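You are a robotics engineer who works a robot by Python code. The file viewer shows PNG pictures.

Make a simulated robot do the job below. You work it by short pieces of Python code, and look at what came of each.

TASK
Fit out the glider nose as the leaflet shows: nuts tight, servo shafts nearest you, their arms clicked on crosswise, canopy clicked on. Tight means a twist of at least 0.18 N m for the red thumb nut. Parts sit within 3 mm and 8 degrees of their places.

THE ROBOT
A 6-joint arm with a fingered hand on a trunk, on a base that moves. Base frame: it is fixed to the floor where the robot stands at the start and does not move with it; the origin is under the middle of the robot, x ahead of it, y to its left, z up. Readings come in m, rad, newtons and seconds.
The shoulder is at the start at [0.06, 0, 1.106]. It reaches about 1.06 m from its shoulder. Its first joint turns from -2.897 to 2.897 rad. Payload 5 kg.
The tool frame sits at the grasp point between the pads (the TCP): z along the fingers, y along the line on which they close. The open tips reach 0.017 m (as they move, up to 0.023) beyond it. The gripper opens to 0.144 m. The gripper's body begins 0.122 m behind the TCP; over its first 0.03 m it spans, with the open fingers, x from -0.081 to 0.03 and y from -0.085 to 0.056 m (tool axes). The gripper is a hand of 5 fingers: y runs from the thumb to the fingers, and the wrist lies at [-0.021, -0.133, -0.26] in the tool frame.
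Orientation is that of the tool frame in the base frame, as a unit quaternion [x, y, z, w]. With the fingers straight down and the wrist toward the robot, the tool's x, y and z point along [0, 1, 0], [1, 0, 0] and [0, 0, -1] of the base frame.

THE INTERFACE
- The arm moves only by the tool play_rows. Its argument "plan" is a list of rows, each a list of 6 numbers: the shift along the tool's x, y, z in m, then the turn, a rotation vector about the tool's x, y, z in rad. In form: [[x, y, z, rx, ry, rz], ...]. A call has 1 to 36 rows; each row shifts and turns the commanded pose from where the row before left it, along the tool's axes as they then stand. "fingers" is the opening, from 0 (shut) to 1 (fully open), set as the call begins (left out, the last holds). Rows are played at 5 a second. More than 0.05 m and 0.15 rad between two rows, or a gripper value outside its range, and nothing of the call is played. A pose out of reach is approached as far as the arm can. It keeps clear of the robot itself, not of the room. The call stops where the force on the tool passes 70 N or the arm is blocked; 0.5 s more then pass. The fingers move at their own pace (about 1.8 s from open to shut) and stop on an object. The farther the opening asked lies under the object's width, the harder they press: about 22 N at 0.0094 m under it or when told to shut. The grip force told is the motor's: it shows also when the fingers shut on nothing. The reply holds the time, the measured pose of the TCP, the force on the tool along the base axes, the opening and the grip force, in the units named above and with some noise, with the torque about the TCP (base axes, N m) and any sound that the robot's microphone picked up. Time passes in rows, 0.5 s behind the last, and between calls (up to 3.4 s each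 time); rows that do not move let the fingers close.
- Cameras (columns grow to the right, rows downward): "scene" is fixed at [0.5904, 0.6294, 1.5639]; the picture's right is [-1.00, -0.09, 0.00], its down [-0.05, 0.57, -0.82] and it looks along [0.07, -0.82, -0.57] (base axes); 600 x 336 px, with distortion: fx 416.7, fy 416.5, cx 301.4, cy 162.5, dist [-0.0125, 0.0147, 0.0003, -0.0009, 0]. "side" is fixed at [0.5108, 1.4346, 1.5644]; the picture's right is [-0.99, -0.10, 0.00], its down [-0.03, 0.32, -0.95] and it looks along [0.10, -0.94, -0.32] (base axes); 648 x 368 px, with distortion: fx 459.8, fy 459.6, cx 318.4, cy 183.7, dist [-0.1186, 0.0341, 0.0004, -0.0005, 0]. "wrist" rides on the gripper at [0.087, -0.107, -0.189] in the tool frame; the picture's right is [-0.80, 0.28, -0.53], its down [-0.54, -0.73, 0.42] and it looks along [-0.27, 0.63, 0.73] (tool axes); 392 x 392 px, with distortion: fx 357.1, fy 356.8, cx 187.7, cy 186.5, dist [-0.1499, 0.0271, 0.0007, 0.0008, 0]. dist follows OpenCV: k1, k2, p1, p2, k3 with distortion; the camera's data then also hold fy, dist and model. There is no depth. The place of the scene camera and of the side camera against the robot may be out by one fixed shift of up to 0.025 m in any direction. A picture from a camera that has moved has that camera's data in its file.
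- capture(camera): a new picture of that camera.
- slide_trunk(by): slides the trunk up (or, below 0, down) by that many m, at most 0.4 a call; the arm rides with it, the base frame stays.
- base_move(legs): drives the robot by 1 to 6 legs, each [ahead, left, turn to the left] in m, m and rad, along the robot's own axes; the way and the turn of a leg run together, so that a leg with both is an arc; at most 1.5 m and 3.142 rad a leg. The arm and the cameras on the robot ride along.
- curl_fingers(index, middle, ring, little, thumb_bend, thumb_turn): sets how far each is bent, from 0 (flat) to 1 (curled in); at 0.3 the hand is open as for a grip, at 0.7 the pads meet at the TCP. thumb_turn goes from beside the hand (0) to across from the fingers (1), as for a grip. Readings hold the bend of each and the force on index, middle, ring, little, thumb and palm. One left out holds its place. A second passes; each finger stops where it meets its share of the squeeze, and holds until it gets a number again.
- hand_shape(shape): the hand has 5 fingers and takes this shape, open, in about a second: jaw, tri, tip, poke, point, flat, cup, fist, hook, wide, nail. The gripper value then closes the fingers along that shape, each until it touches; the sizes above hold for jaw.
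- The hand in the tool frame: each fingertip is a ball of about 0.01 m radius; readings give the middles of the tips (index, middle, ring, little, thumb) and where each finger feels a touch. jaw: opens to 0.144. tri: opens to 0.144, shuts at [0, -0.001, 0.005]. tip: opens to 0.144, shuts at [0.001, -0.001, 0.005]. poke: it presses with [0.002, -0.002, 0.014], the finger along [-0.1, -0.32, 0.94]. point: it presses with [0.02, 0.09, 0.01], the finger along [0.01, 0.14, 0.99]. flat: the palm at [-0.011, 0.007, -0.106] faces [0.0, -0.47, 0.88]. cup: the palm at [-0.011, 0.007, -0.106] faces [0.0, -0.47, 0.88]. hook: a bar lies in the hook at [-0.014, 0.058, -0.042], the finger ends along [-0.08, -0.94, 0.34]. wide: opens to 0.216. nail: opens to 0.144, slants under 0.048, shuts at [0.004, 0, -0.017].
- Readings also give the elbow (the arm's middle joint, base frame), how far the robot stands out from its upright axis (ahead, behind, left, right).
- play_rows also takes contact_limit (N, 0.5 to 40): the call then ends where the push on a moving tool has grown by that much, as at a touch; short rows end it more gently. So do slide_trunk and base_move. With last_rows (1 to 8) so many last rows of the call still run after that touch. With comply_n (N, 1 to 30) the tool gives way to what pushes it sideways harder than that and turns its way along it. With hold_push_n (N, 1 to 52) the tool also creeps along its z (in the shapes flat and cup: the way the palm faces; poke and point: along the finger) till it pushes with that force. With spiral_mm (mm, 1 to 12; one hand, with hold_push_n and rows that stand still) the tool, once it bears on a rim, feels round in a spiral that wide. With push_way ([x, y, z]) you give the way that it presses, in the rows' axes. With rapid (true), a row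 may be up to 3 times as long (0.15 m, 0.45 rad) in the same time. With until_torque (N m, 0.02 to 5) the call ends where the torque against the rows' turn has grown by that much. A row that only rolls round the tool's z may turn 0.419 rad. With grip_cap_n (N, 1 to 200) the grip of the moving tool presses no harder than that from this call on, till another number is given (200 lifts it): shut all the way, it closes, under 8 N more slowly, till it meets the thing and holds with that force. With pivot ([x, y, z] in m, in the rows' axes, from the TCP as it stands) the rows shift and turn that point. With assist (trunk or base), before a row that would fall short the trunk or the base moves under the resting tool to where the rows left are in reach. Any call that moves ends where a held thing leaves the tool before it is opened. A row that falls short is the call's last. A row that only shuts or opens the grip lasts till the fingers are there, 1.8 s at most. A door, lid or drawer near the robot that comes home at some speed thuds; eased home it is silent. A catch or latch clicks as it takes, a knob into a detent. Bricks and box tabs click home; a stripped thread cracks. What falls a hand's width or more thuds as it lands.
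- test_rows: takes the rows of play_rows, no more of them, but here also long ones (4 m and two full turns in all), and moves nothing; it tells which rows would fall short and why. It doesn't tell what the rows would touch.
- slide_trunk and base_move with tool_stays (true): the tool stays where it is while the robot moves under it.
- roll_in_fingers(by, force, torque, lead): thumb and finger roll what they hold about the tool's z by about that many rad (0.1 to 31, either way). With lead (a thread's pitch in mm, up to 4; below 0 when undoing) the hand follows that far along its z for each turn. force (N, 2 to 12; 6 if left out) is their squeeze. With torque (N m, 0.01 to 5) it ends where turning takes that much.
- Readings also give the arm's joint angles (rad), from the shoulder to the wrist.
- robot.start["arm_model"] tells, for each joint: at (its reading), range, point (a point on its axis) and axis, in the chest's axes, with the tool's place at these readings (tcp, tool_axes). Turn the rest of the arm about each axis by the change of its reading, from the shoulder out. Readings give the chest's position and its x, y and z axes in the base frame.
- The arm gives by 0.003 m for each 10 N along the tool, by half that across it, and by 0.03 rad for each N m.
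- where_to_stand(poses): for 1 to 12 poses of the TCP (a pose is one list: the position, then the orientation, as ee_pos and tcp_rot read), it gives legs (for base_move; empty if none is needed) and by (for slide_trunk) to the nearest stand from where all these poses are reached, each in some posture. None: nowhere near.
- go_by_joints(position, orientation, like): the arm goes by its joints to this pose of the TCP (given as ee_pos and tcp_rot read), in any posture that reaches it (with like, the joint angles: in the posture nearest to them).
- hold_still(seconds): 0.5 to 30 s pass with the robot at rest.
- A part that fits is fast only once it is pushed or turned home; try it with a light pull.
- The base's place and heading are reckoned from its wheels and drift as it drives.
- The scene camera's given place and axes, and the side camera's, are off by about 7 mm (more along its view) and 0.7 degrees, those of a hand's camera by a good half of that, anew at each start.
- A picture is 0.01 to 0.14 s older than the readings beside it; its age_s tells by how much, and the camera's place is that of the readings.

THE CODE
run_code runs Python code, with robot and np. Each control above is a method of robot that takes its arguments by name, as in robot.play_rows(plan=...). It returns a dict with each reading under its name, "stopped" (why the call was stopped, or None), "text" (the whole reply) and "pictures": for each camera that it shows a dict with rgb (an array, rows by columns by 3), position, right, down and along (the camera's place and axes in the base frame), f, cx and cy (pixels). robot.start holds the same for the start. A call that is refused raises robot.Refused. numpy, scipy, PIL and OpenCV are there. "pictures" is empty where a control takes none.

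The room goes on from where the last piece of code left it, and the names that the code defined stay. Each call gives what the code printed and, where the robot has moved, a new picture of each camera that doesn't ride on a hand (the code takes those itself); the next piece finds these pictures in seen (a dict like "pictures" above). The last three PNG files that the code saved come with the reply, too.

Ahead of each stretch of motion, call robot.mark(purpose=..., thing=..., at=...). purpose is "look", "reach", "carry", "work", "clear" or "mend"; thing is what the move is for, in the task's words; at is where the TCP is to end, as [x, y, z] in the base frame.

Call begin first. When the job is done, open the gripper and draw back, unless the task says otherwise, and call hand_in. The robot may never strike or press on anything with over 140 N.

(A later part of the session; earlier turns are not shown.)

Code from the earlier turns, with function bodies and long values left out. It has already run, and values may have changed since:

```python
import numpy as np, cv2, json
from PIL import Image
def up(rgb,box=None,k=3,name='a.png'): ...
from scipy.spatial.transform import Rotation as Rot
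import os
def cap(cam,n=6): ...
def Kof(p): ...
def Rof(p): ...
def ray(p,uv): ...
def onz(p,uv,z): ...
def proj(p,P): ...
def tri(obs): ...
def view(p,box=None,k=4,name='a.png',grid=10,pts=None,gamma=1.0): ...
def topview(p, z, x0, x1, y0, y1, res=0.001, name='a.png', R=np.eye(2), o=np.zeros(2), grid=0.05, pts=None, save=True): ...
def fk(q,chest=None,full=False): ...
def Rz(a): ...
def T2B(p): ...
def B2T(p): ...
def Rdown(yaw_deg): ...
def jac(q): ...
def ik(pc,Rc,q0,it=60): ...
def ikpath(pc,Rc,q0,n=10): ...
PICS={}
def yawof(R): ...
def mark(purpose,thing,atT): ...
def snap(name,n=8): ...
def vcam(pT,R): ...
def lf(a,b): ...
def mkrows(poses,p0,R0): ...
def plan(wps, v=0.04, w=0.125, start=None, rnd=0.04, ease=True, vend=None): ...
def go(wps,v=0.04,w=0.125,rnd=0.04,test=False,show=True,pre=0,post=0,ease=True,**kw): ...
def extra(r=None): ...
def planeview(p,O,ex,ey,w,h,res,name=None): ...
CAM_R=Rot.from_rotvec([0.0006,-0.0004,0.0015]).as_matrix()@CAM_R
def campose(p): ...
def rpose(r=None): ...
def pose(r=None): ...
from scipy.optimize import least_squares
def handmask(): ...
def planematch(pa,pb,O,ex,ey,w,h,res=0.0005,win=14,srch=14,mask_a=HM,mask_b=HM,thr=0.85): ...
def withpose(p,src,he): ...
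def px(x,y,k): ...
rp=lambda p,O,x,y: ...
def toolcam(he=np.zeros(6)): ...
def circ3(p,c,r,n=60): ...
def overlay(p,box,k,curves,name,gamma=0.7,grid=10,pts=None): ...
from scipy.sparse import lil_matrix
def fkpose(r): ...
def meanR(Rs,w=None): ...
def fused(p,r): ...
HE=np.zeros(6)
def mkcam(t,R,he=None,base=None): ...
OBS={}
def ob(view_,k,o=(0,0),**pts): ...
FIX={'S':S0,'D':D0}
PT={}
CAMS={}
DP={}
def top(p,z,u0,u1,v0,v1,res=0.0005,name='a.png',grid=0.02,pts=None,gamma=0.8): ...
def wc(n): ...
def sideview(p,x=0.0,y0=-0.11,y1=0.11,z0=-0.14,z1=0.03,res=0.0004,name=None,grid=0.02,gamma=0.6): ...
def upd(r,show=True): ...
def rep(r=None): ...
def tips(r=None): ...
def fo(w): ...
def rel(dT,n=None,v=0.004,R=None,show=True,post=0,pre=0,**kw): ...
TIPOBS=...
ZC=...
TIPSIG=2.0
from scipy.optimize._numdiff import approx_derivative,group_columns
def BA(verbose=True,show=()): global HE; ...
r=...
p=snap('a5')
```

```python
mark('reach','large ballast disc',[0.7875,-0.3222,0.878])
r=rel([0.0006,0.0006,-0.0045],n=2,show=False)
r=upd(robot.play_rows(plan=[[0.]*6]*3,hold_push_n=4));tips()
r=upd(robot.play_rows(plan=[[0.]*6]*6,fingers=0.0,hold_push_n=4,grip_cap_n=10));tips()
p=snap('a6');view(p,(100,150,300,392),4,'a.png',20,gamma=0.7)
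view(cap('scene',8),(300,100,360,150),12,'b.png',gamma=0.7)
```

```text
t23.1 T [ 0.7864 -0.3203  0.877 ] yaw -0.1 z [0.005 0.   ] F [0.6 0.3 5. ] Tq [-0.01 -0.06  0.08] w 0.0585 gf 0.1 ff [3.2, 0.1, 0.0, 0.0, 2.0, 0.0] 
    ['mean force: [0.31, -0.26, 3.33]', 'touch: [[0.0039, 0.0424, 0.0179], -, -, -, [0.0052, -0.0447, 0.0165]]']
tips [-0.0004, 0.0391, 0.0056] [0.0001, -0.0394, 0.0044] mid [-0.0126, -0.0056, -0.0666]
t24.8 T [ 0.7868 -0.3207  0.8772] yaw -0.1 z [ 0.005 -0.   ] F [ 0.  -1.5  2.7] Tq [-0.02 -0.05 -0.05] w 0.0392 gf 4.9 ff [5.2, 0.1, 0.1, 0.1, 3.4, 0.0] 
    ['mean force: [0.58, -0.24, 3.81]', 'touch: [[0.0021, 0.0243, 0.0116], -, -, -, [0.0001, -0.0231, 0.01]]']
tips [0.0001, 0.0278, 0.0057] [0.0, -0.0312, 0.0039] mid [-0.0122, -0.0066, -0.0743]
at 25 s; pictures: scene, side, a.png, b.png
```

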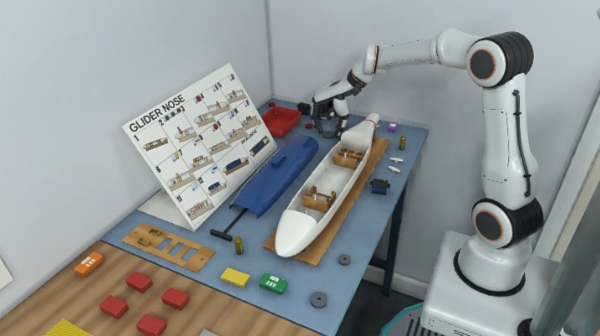

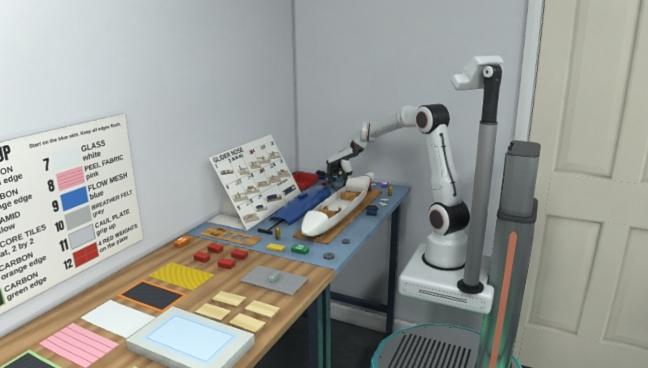

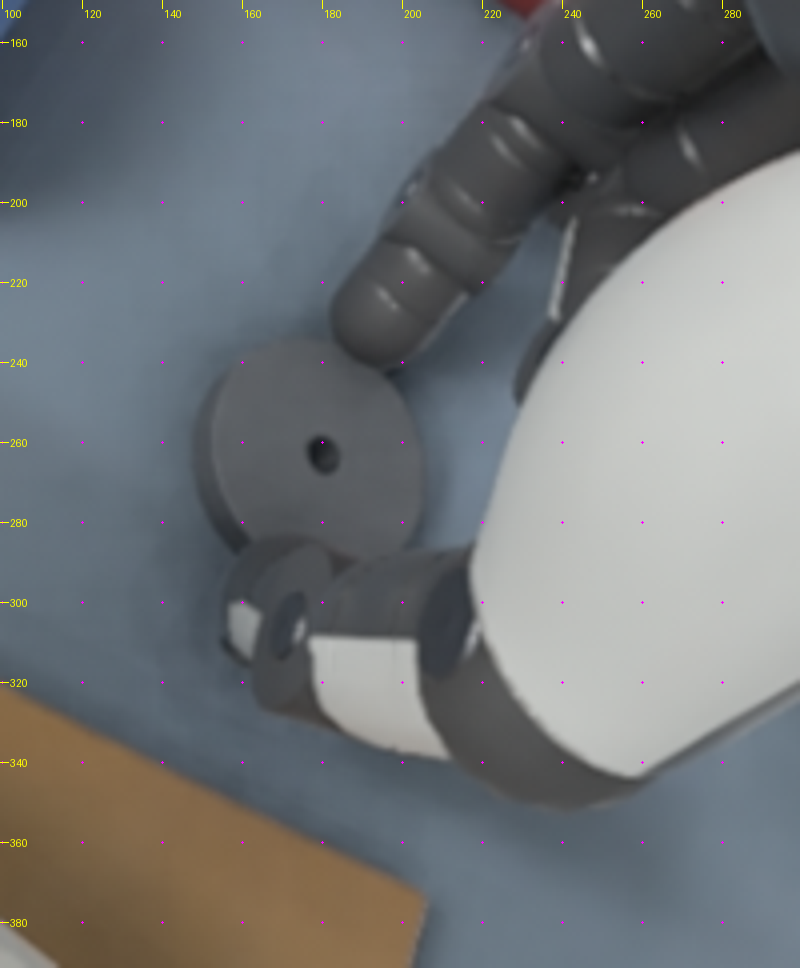

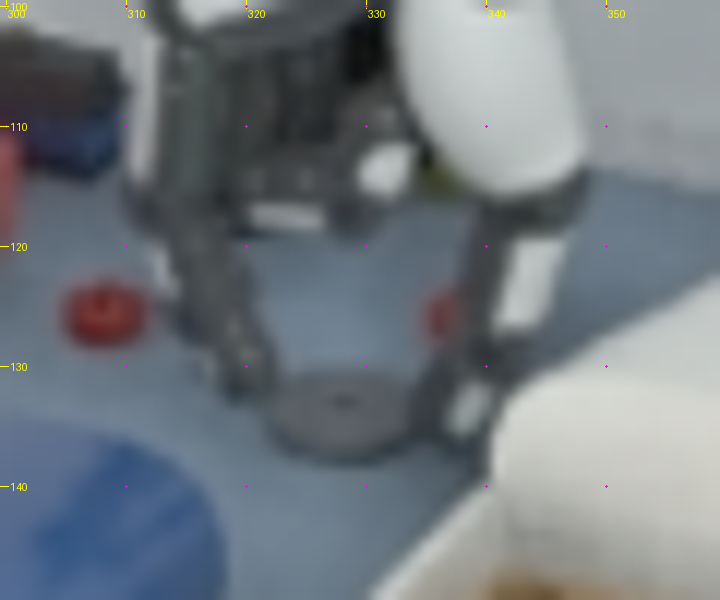

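```python
mark('carry','large ballast disc',[0.653,0.129,0.955])
r=rel([0,0,0.012],n=3,post=2);tips()
p=snap('a7');view(p,(100,150,300,392),4,'a.png',20,gamma=0.7)
view(cap('scene',8),(300,100,360,150),12,'b.png',gamma=0.7)
```

```text
t26.1 T [ 0.7863 -0.3204  0.8861] yaw 0.1 z [ 0.002 -0.   ] F [ 0.4  0.8 -0.2] Tq [ 0.01 -0.02 -0.02] w 0.0206 gf 0.1 ff [0.0, 0.1, 0.1, 0.1, 0.0, 0.1] STOP:stopped in row 5: the held thing left the tool; the commanded pose is now the measured one
    ['mean force: [0.44, 0.63, -0.63]', 'stopped in row 5: the held thing left the tool; the commanded pose is now the measured one']
tips [0.0013, 0.0212, 0.0053] [-0.0002, -0.0233, 0.0045] mid [-0.0137, -0.0044, -0.0665]
at 27 s; pictures: scene, side, a.png, b.png
```

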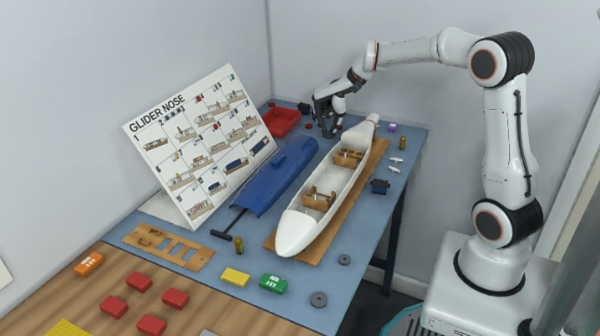

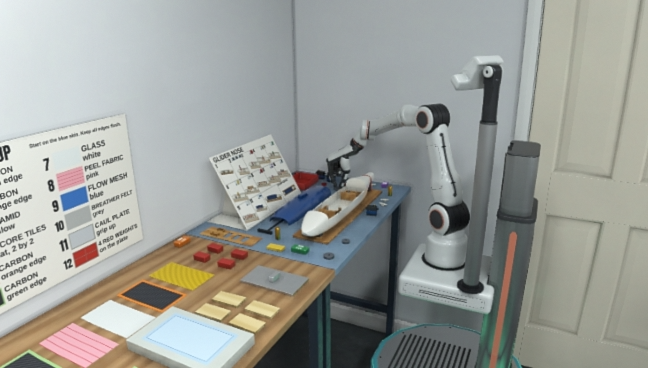

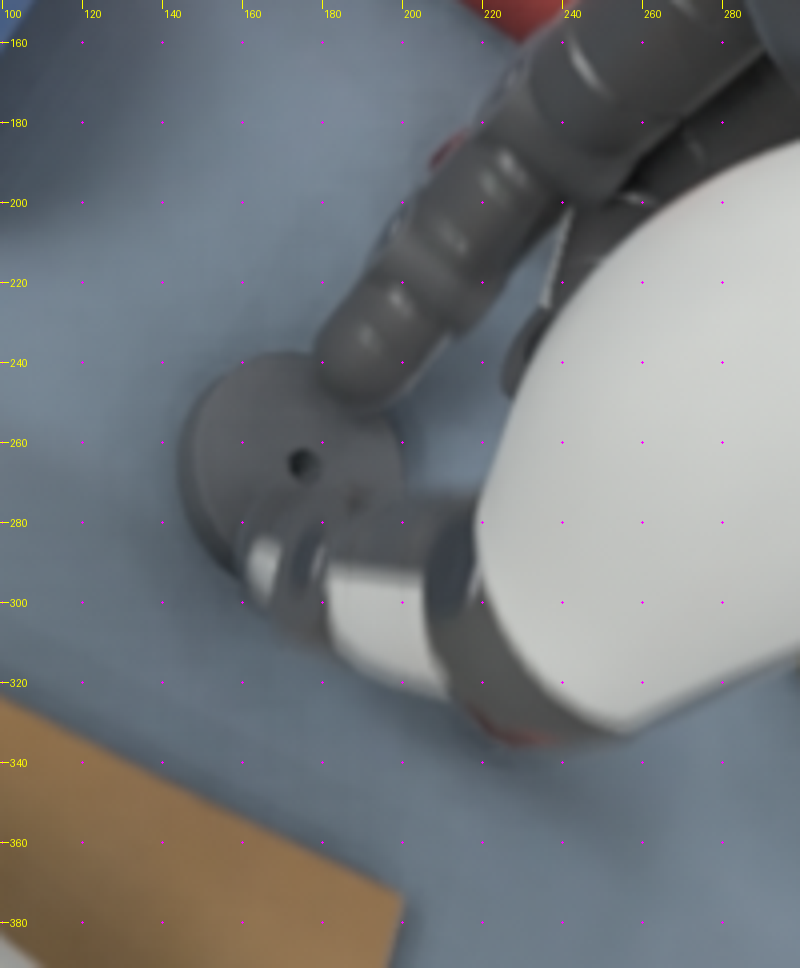

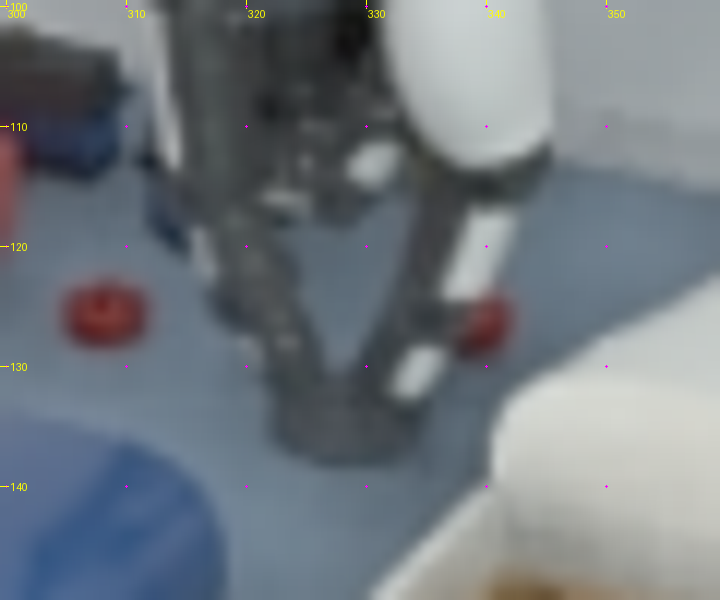

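```python
mark('mend','large ballast disc',[0.786,-0.321,0.86])
r=go([([0.798,-0.321,0.915],Rdown(0))],v=0.02,fingers=fo(0.06),grip_cap_n=5)
upd(robot.hand_shape(shape='nail'))
r=go([([0.786,-0.321,0.895],Rdown(0))],v=0.008,fingers=fo(0.052),pre=2);tips()
p=snap('a8');view(p,(100,150,300,392),4,'a.png',20,gamma=0.7)
top('a8',0.868,0.72,0.86,-0.39,-0.25,0.0002,'c.png',grid=0.01)
view(cap('scene',8),(300,100,360,150),12,'b.png',gamma=0.7)
```

```text
t27.7 T [ 0.7992 -0.32    0.9151] yaw 0.0 z [0.002 0.001] F [ 0.5  0.2 -0.9] Tq [-0.01 -0.   -0.02] w 0.058 gf 0.1 ff [0.0, 0.1, 0.0, 0.1, 0.1, 0.1] 
t28.6 T [ 0.7989 -0.321   0.9147] yaw -0.0 z [0.002 0.   ] F [0.3 0.  0.5] Tq [-0.    0.03 -0.02] w 0.1373 gf 0.0 ff [0.0, 0.0, 0.0, 0.0, 0.1, 0.0] 
t31.9 T [ 0.7846 -0.321   0.8959] yaw -0.0 z [0.002 0.   ] F [-0.4  0.1 -0.1] Tq [ 0.03 -0.01 -0.04] w 0.0516 gf 0.1 ff [0.0, 0.0, 0.1, 0.0, 0.0, 0.1] 
tips [0.0008, 0.0367, -0.0124] [0.0009, -0.038, -0.0145] mid [-0.0124, -0.0047, -0.0665]
at 32 s; pictures: scene, side, a.png, c.png, b.png
```

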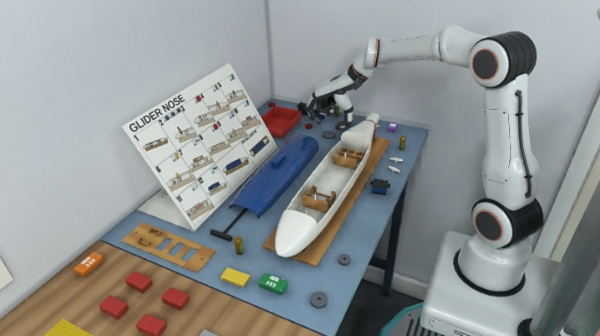

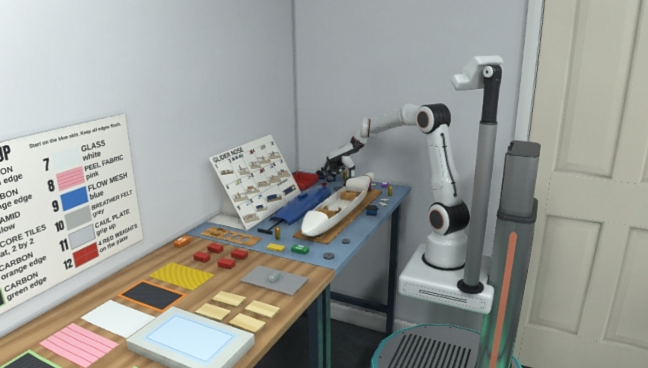

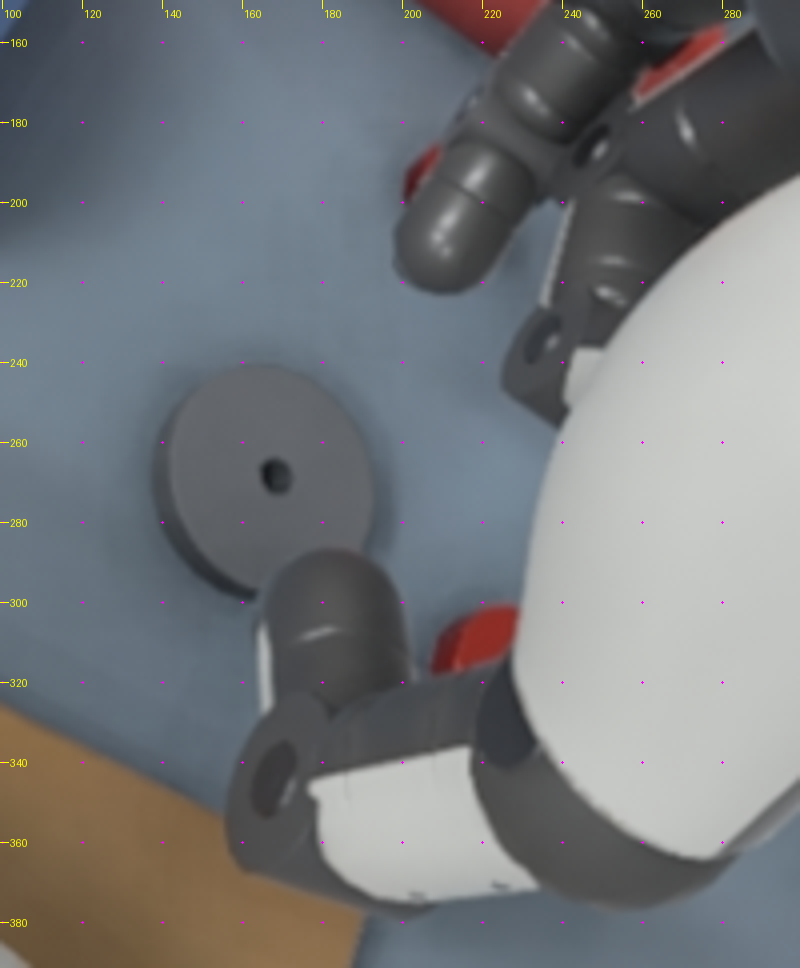

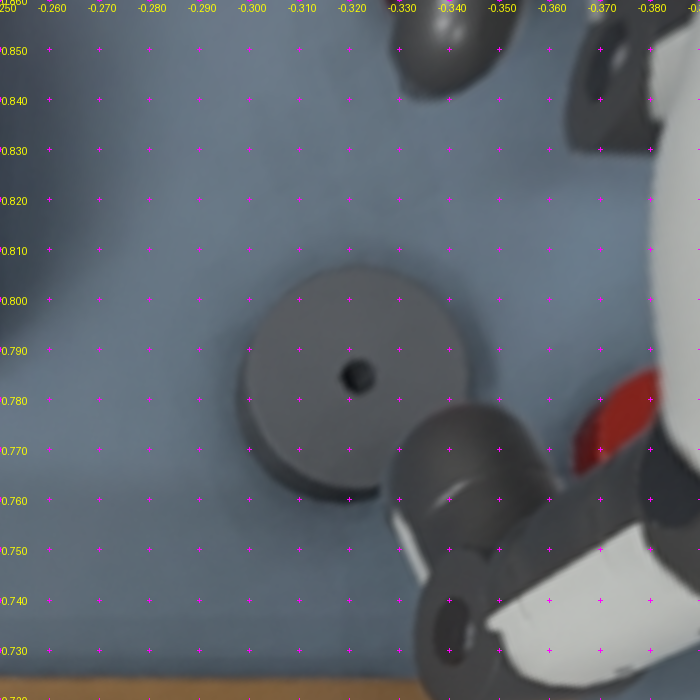

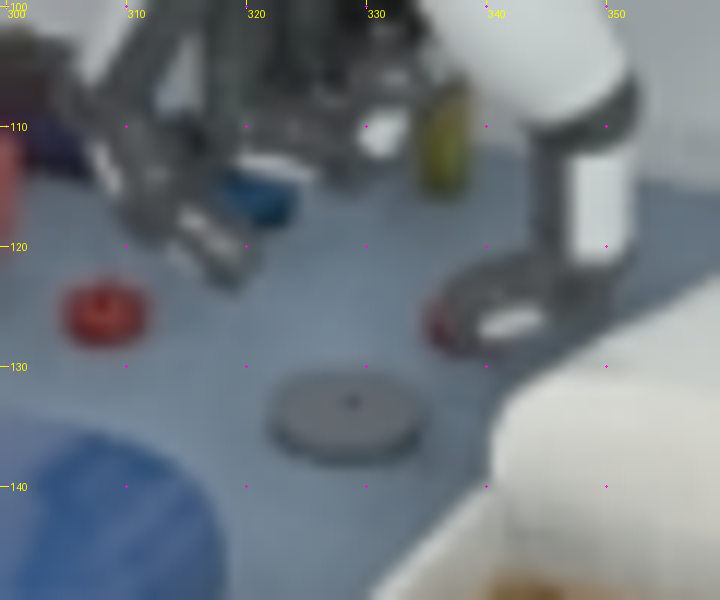

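```python
r=go([([0.7855,-0.3226,0.868],Rdown(0))],v=0.012,show=False)
r=rel([0,0,-0.012],v=0.003,contact_limit=3);tips()
r=upd(robot.play_rows(plan=[[0.]*6]*2,hold_push_n=3));tips()
p=snap('a9');view(p,(100,150,300,392),4,'a.png',20,gamma=0.7)
view(cap('scene',8),(300,100,360,150),12,'b.png',gamma=0.7)
```

```text
t34.8 T [ 0.7859 -0.3225  0.8593] yaw -0.1 z [0.001 0.001] F [-0.2 -0.9  0.3] Tq [-0.03 -0.05 -0.01] w 0.0516 gf 0.1 ff [0.6, 0.1, 0.0, 0.1, 0.0, 0.0] STOP:stopped in row 4: the force on the tool changed by as much as was asked; the commanded pose now lies on the row's line, as far along as the tool got
    ['touch: [[0.0064, 0.0327, -0.0017], -, -, -, -]', "stopped in row 4: the force on the tool changed by as much as was asked; the commanded pose now lies on the row's line, as far along as the tool got"]
tips [0.0008, 0.0367, -0.0124] [0.0021, -0.0376, -0.0145] mid [-0.0124, -0.0047, -0.0665]
t35.4 T [ 0.7863 -0.3223  0.8592] yaw -0.1 z [0.001 0.001] F [-0.9 -0.1  3.8] Tq [ 0.02 -0.08  0.01] w 0.0519 gf 0.0 ff [3.6, 0.1, 0.0, 0.1, 0.4, 0.1] 
    ['mean force: [-0.01, -0.26, 1.67]', 'touch: [[0.0058, 0.0329, -0.0004], -, -, -, [-0.0039, -0.0317, -0.0015]]']
tips [0.0008, 0.0367, -0.0124] [0.0021, -0.0376, -0.0145] mid [-0.0124, -0.0047, -0.0665]
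at 35 s; pictures: scene, side, a.png, b.png
```

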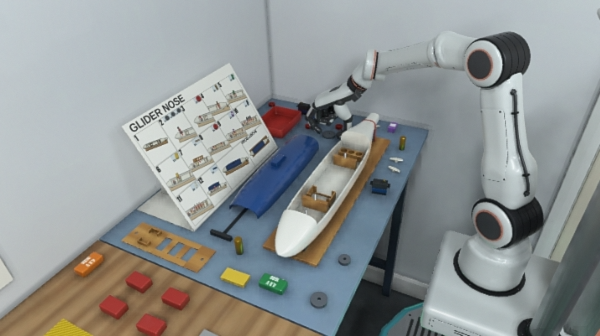

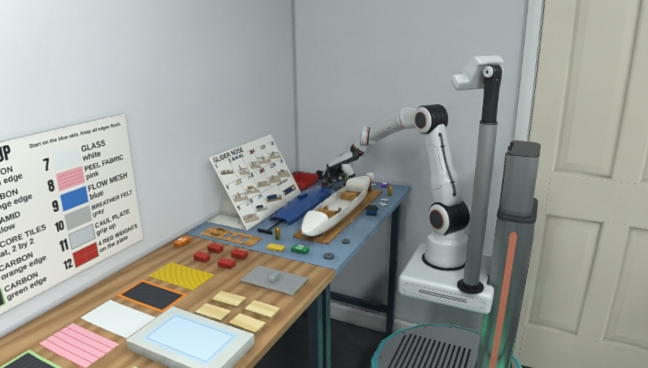

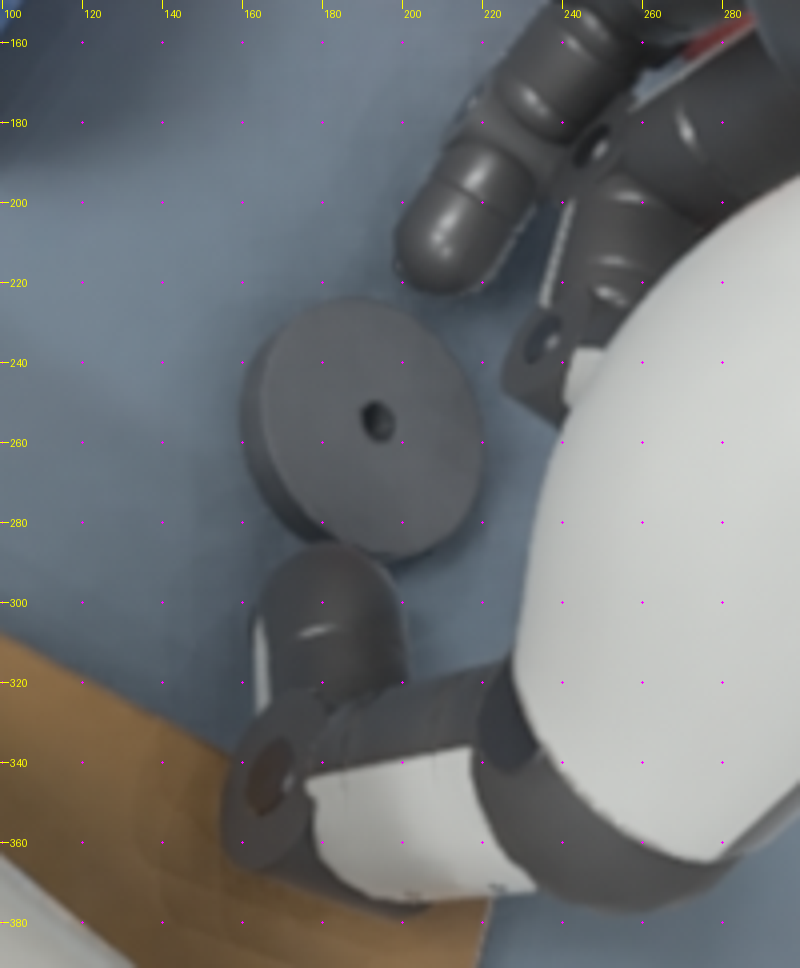

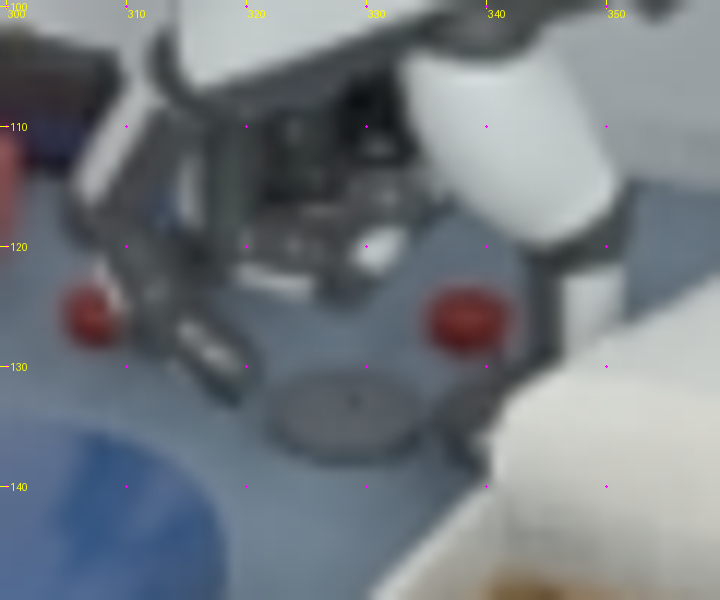

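```python
r=upd(robot.play_rows(plan=[[0.]*6]*6,hold_push_n=3,fingers=fo(0.0475),grip_cap_n=6));tips()
r=upd(robot.play_rows(plan=[[0.]*6]*5,hold_push_n=3,fingers=0.0,grip_cap_n=6));tips()
p=snap('a10');view(p,(100,150,300,392),4,'a.png',20,gamma=0.7)
mark('carry','large ballast disc',[0.653,0.129,0.945])
r=rel([0,0,0.012],n=3,post=2);tips()
p=snap('a11');view(p,(100,150,300,392),4,'c.png',20,gamma=0.7)
view(cap('scene',8),(300,100,360,150),12,'b.png',gamma=0.7)
```

```text
t37.1 T [ 0.7866 -0.3234  0.8552] yaw -0.2 z [-0.008  0.002] F [1.3 0.6 3. ] Tq [-0.05  0.25 -0.05] w 0.0486 gf 0.0 ff [0.0, 0.1, 0.0, 0.0, 3.6, 0.1] 
    ['mean force: [0.53, 0.09, 1.35]', 'touch: [-, -, -, -, [-0.0017, -0.0596, -0.0143]]']
tips [0.0017, 0.0343, -0.0153] [0.0027, -0.035, -0.0171] mid [-0.012, -0.0061, -0.0675]
t38.8 T [ 0.7857 -0.3227  0.8544] yaw -0.1 z [-0.006  0.002] F [-0.3  0.4  2.8] Tq [-0.02  0.07 -0.02] w 0.039 gf 5.4 ff [4.2, 0.0, 0.0, 0.0, 4.8, 0.0] 
    ['mean force: [-0.24, 0.1, 2.68]', 'touch: [[0.0031, 0.0224, -0.0133], -, -, -, [0.0014, -0.0249, -0.0131]]']
tips [0.0023, 0.0287, -0.0173] [0.0019, -0.0313, -0.0179] mid [-0.012, -0.0054, -0.0793]
t40.2 T [ 0.7871 -0.3229  0.8644] yaw -0.1 z [-0.005  0.002] F [ 0.2 -0.2 -2.1] Tq [ 0.01 -0.01  0.  ] w 0.0355 gf 5.4 ff [2.3, 0.0, 0.0, 0.0, 2.4, 0.0] 
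    ['mean force: [-0.14, -0.03, -0.88]', 'touch: [[0.0041, 0.0226, -0.0062], -, -, -, [0.0007, -0.0219, -0.0065]]']
tips [0.0027, 0.0282, -0.0163] [0.0026, -0.0302, -0.0178] mid [-0.0119, -0.0046, -0.0779]
at 40 s; pictures: scene, side, a.png, c.png, b.png
```

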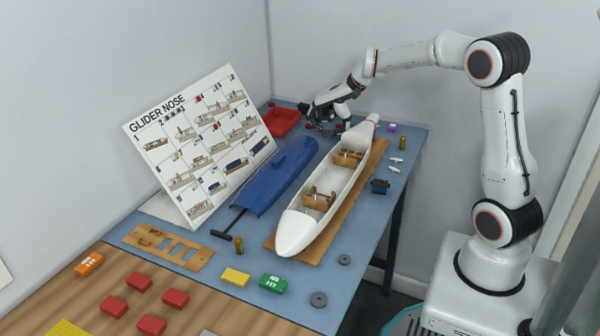

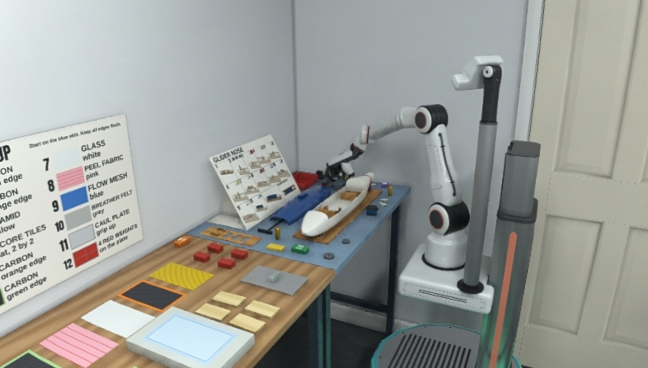

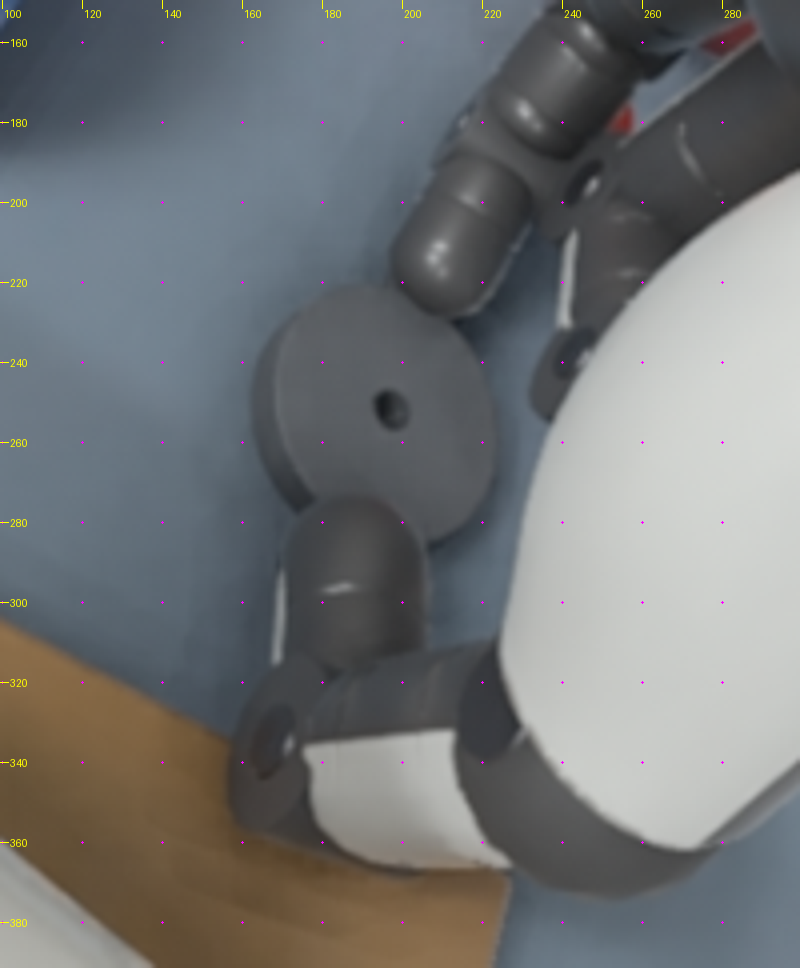

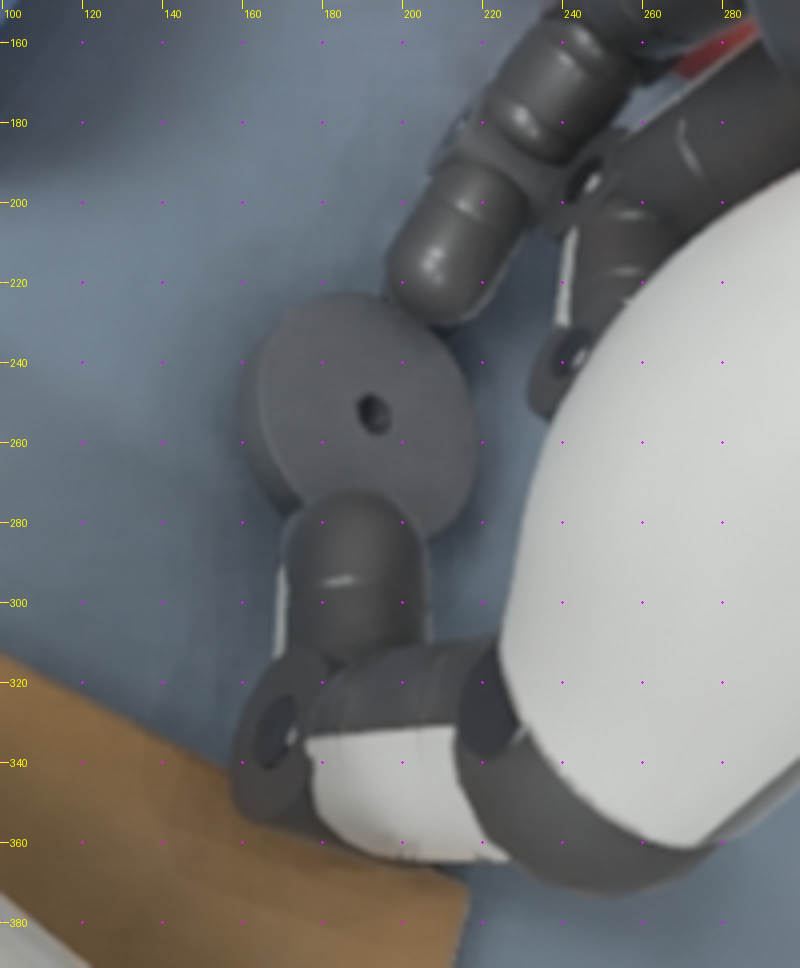

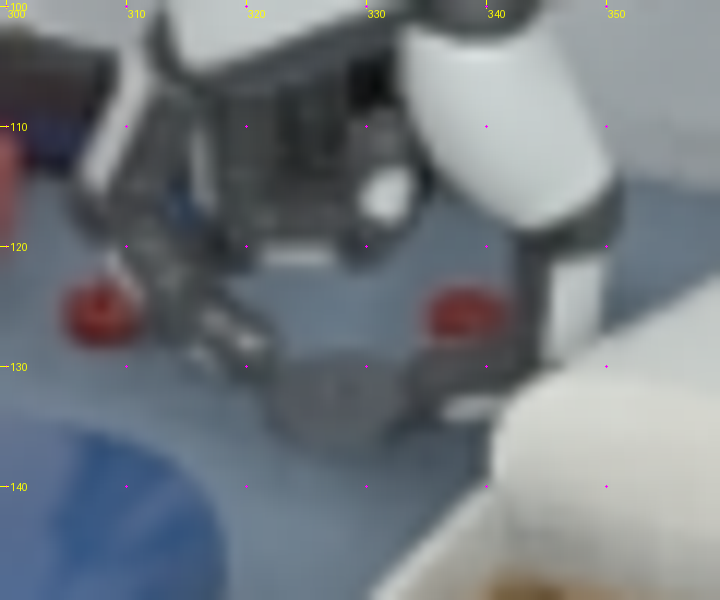

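```python
from scipy.ndimage import map_coordinates
def samp(f,uv): return np.stack([map_coordinates(f[...,c],[uv[...,1],uv[...,0]],order=3,mode='nearest') for c in range(3)],-1)
def edgefit(views,x0,sig,iters=(3.,2.,1.5,1.2),verbose=False,mingrad=1.5):
    # views: list of (pic,cam,model(x)->list of polylines(N,3), maskfn or None)
    x=np.array(x0,float);x0=x.copy();sig=np.array(sig,float)
    for W in iters:
        tg=[]
        for p,c,model,mk in views:
            uv=[];nr=[]
            for L in model(x):
                q=proj(c,L);t=np.gradient(q,axis=0);t/=np.linalg.norm(t,axis=1,keepdims=True)+1e-12;uv.append(q);nr.append(np.c_[t[:,1],-t[:,0]])
            uv=np.vstack(uv);nr=np.vstack(nr);s=np.arange(-W-0.5,W+0.51,0.1)
            pr=samp(p['rgbf'],uv[:,None]+s[None,:,None]*nr[:,None]);g=np.linalg.norm(pr[:,10:]-pr[:,:-10],axis=2);sc=s[5:-5]
            j=g.argmax(1);ok=(j>0)&(j<len(sc)-1)&(g.max(1)>mingrad)&(uv.min(1)>3)&(uv[:,0]<p['rgb'].shape[1]-3)&(uv[:,1]<p['rgb'].shape[0]-3)
            if mk is not None: ok&=mk(uv)
            tg.append((uv+sc[j][:,None]*nr,nr,ok))
        def res(y):
            o=[(((proj(c,np.vstack(model(y)))-t)*n).sum(1))[ok]/0.4 for (p,c,model,mk),(t,n,ok) in zip(views,tg)]
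            o=np.concatenate(o);return np.r_[o*np.sqrt(np.log1p(o*o)/(o*o+1e-12)),(y-x0)/sig]
        s=least_squares(res,x,x_scale=sig);x=s.x
    n=sum(t[2].sum() for t in tg);sd=np.sqrt(np.diag(np.linalg.inv(s.jac.T@s.jac)))
    if verbose: print('fit',x,'sd',sd,'n',n,'med px',np.median(abs(s.fun[:n]))*0.4)
    return x,tg
def circle(c,r,R=np.eye(3),a0=0,a1=360,n=48):
    t=np.radians(np.linspace(a0,a1,n));return np.array(c)+r*np.c_[np.cos(t),np.sin(t),0*t]@R.T
def notin(*polys):
    def f(uv):
        ok=np.ones(len(uv),bool)
        for P in polys: ok&=np.array([cv2.pointPolygonTest(np.array(P,np.float32),(float(u),float(v)),False)<0 for u,v in uv])
        return ok
    return f
def showfit(p,c,curves,box,k,name,gamma=0.7,grid=20): overlay(p,box,k,[proj(c,L) for L in curves],name,gamma,grid)
def discmodel(r,h=0.0055,rh=0.0033):
    def m(x):
        R=Rot.from_rotvec([x[3],x[4],0]).as_matrix();c=x[:3]
        return [circle(c,r,R),circle(c,rh,R,n=20),circle(c+R[:,2]*(x[5] if len(x)>5 else h),r,R,-110,10,24)]
    return m
TC=toolcam(HE)
thumbm=[(168,290),(175,272),(190,268),(205,278),(210,330),(165,330)];indexm=[(192,222),(205,235),(222,232),(230,205),(195,205)]
for n,x0 in (('a9',[0.001,-0.001,-0.009,0,0,0.0055]),('a10',[0.001,-0.001,-0.014,0,0,0.0055]),('a11',[0.002,-0.001,-0.009,0,0,0.0055])):
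    m=discmodel(0.022);x,tg=edgefit([(PICS[n],TC,m,notin(thumbm,indexm))],x0,[.005,.005,.005,.3,.3,.002],verbose=True)
    showfit(PICS[n],TC,m(x),(150,210,240,300),6,n+'.png')
Image.fromarray(np.hstack([np.array(Image.open(n+'.png')) for n in('a9','a10','a11')])).save('a.png')
for n in('a9','a10','a11'): os.remove(n+'.png')
```

```text
fit [ 0.0021 -0.0022 -0.0115 -0.026  -0.0087  0.0077] sd [0.0004 0.0005 0.0008 0.011  0.0111 0.0002] n 70 med px 0.11103370162333048
fit [ 0.0026 -0.0017 -0.0157 -0.0236  0.02    0.0077] sd [0.0004 0.0005 0.0008 0.0107 0.0118 0.0002] n 65 med px 0.12316646343533098
fit [ 0.0031 -0.0013 -0.0111  0.0198 -0.0007  0.0075] sd [0.0004 0.0005 0.0007 0.0101 0.0111 0.0002] n 67 med px 0.1202205814410813
at 40 s; pictures: a.png
```

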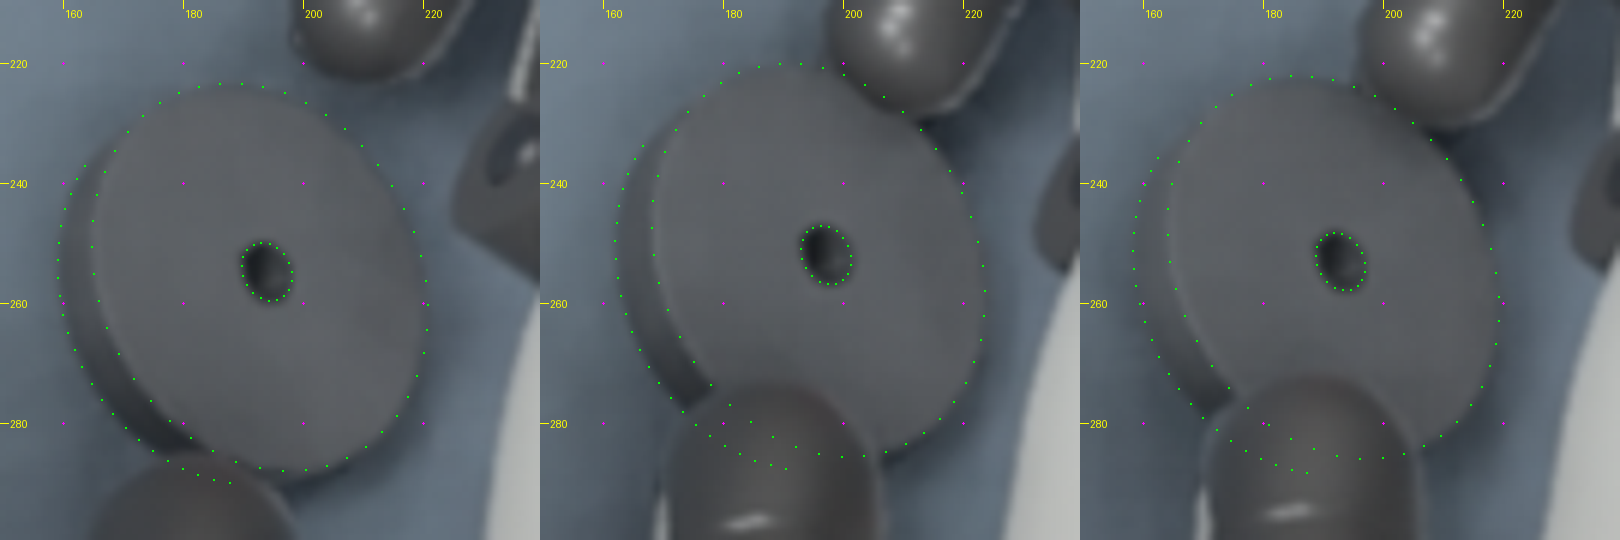

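```python
r=go([([0.787,-0.322,0.90],Rdown(0))],v=0.01);tips()
p=snap('a12');m=discmodel(0.022);x,tg=edgefit([(p,TC,m,notin(thumbm,indexm))],[0.0031,-0.0013,-0.011,0,0,0.0075],[.005,.005,.005,.3,.3,.0005],verbose=True)
showfit(p,TC,m(x),(150,210,240,300),6,'a.png')
```

```text
t41.7 T [ 0.7863 -0.3218  0.9008] yaw -0.1 z [-0.005  0.001] F [-0.8  0.1 -0.5] Tq [-0.01  0.03  0.02] w 0.0353 gf 6.5 ff [5.4, 0.0, 0.1, 0.0, 5.3, 0.0] 
    ['touch: [[0.0046, 0.0221, -0.0061], -, -, -, [0.001, -0.0227, -0.007]]']
tips [0.0027, 0.0282, -0.0163] [0.0017, -0.0289, -0.0185] mid [-0.0121, -0.0033, -0.0832]
fit [ 0.0029 -0.0014 -0.0119  0.0514  0.0039  0.0083] sd [0.0003 0.0005 0.0007 0.01   0.0092 0.0002] n 70 med px 0.13608422836607864
at 42 s; pictures: scene, side, a.png
```

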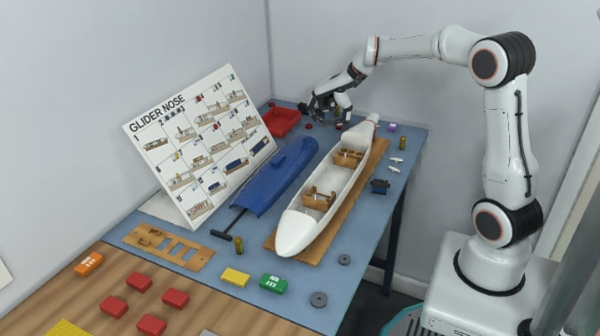

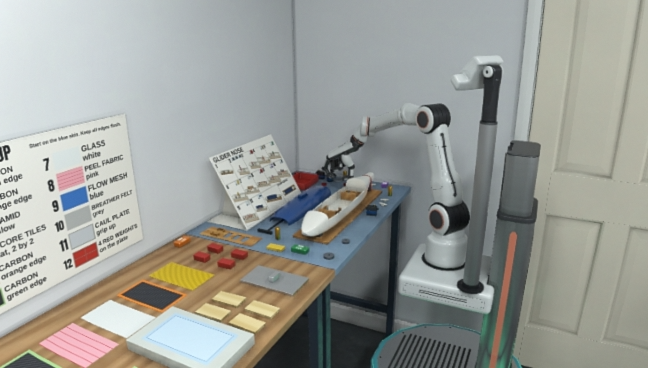

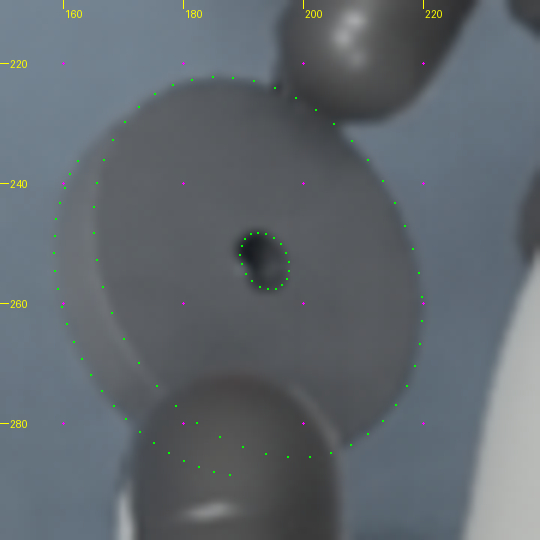

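```python
r=go([([0.78,-0.315,0.99],Rdown(0)),([0.70,-0.235,1.015],None)],v=0.025);p=snap('g1');view(p,None,3,'a.png',20)
r=go([([0.665,-0.02,1.005],Rdown(0))],v=0.03);p=snap('g2');view(p,None,3,'b.png',20)
```

```text
t44.2 T [ 0.6986 -0.2355  1.0152] yaw 0.3 z [ 0.006 -0.005] F [ 0.2 -0.2 -0.7] Tq [-0.03  0.01  0.01] w 0.0353 gf 6.5 ff [5.1, 0.0, 0.1, 0.0, 5.4, 0.0] 
    ['touch: [[0.0038, 0.0219, -0.0062], -, -, -, [0.001, -0.0226, -0.0077]]']
t46.4 T [ 0.6641 -0.0197  1.0036] yaw -0.1 z [-0.002 -0.005] F [-0.4 -0.  -1.5] Tq [ 0.02  0.02 -0.02] w 0.0353 gf 6.0 ff [5.1, 0.1, 0.0, 0.0, 5.2, 0.0] 
    ['touch: [[0.0035, 0.0215, -0.0055], -, -, -, [0.0009, -0.0219, -0.0067]]']
at 46 s; pictures: scene, side, a.png, b.png
```

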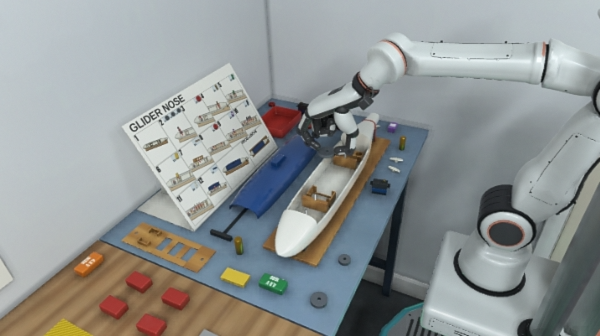

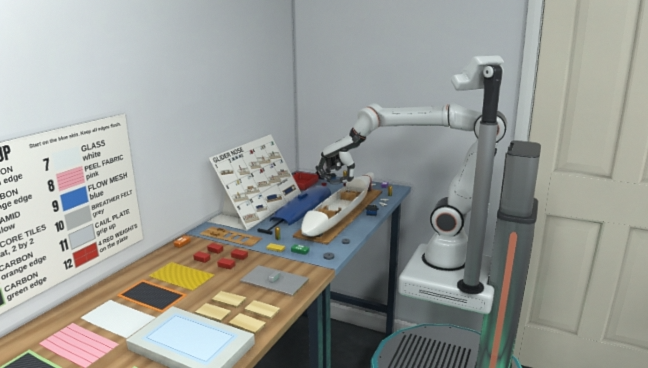

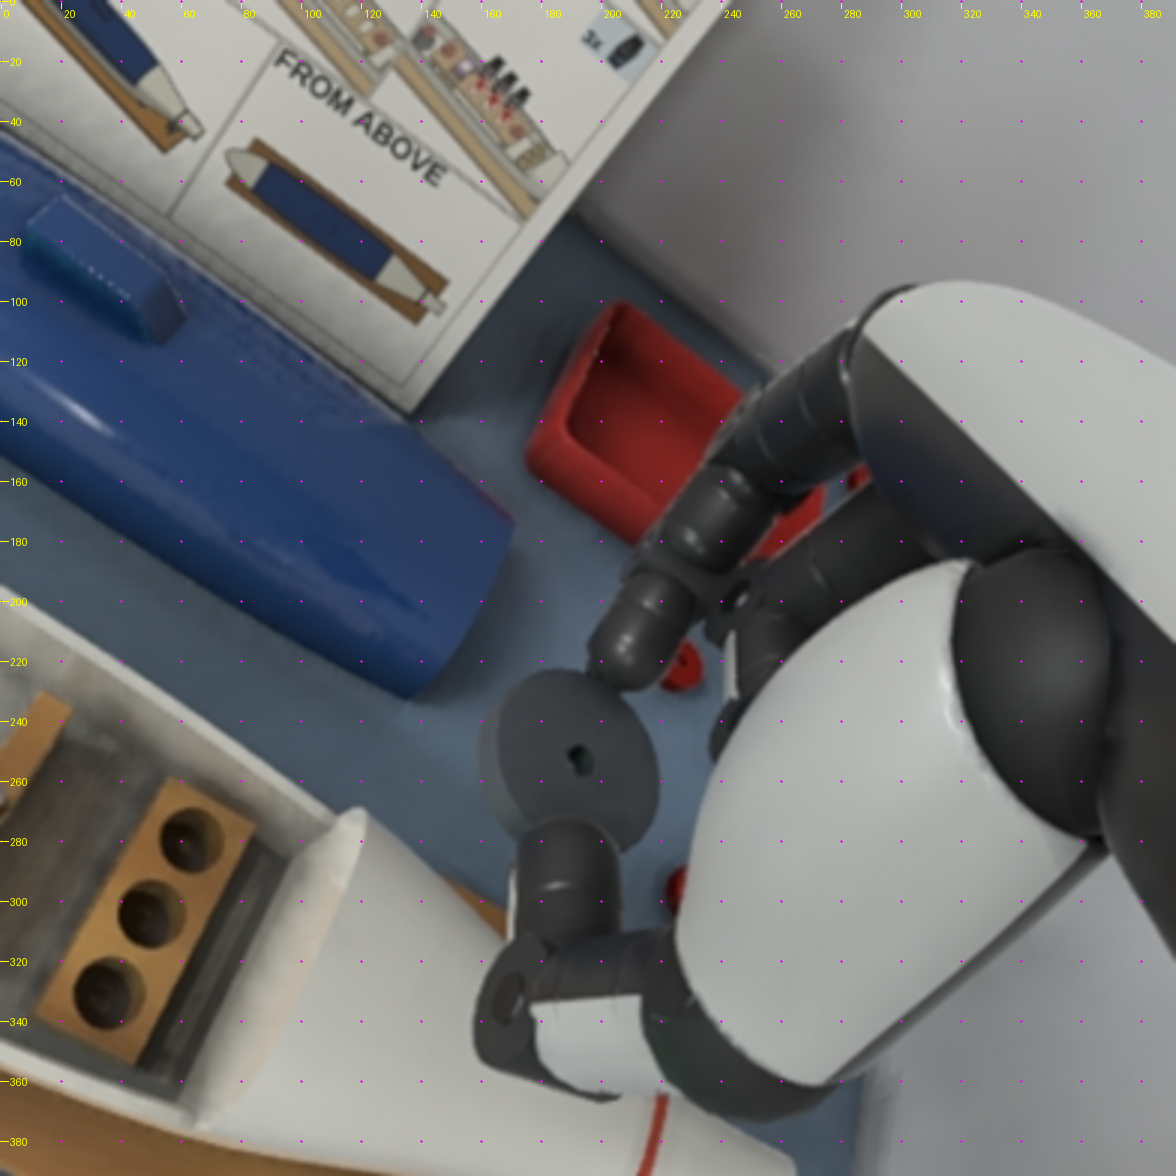

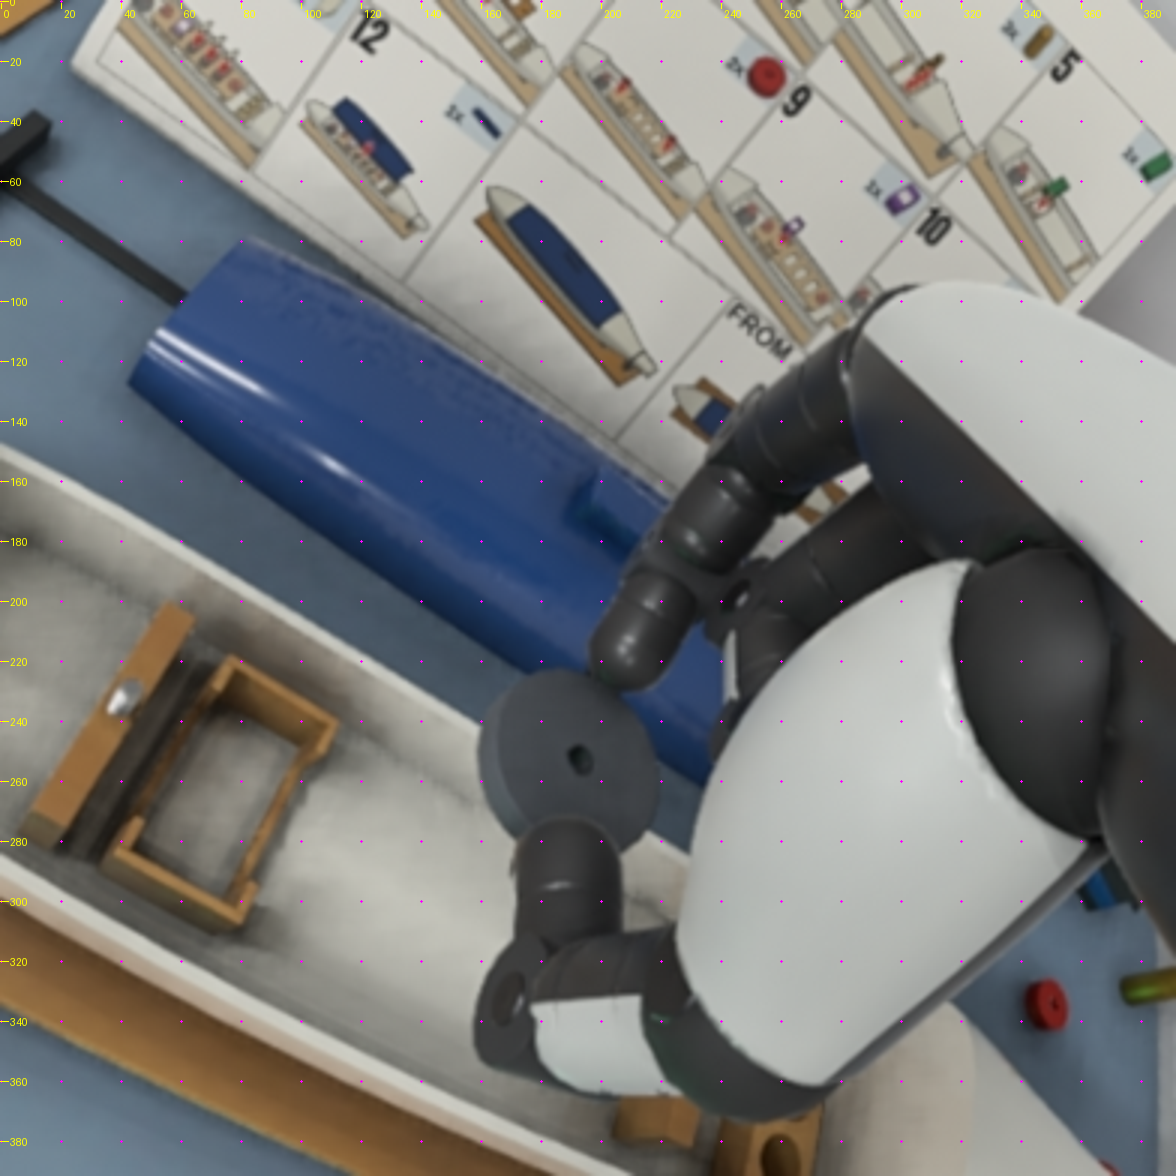

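```python
r=go([([0.657,0.06,1.0],Rdown(8))],v=0.03);p=snap('g3');view(p,None,3,'a.png',20)
r=go([([0.653,0.126,0.985],Rdown(15))],v=0.03);p=snap('g4');view(p,None,3,'b.png',20)
```

```text
t47.7 T [0.659  0.0589 1.001 ] yaw 7.8 z [0.    0.006] F [ 0.4  0.1 -0.7] Tq [0.04 0.03 0.02] w 0.0353 gf 6.0 ff [5.1, 0.1, 0.0, 0.0, 5.1, 0.0] 
    ['touch: [[0.0043, 0.0218, -0.0061], -, -, -, [0.0018, -0.0219, -0.0071]]']
t49.5 T [0.6526 0.1256 0.9873] yaw 15.2 z [-0.001  0.005] F [-1.7  0.4 -0.4] Tq [-0.05 -0.02 -0.01] w 0.0353 gf 6.4 ff [5.1, 0.0, 0.0, 0.0, 5.1, 0.0] 
    ['touch: [[0.0045, 0.0226, -0.0058], -, -, -, [0.0006, -0.0221, -0.0072]]']
at 50 s; pictures: scene, side, a.png, b.png
```

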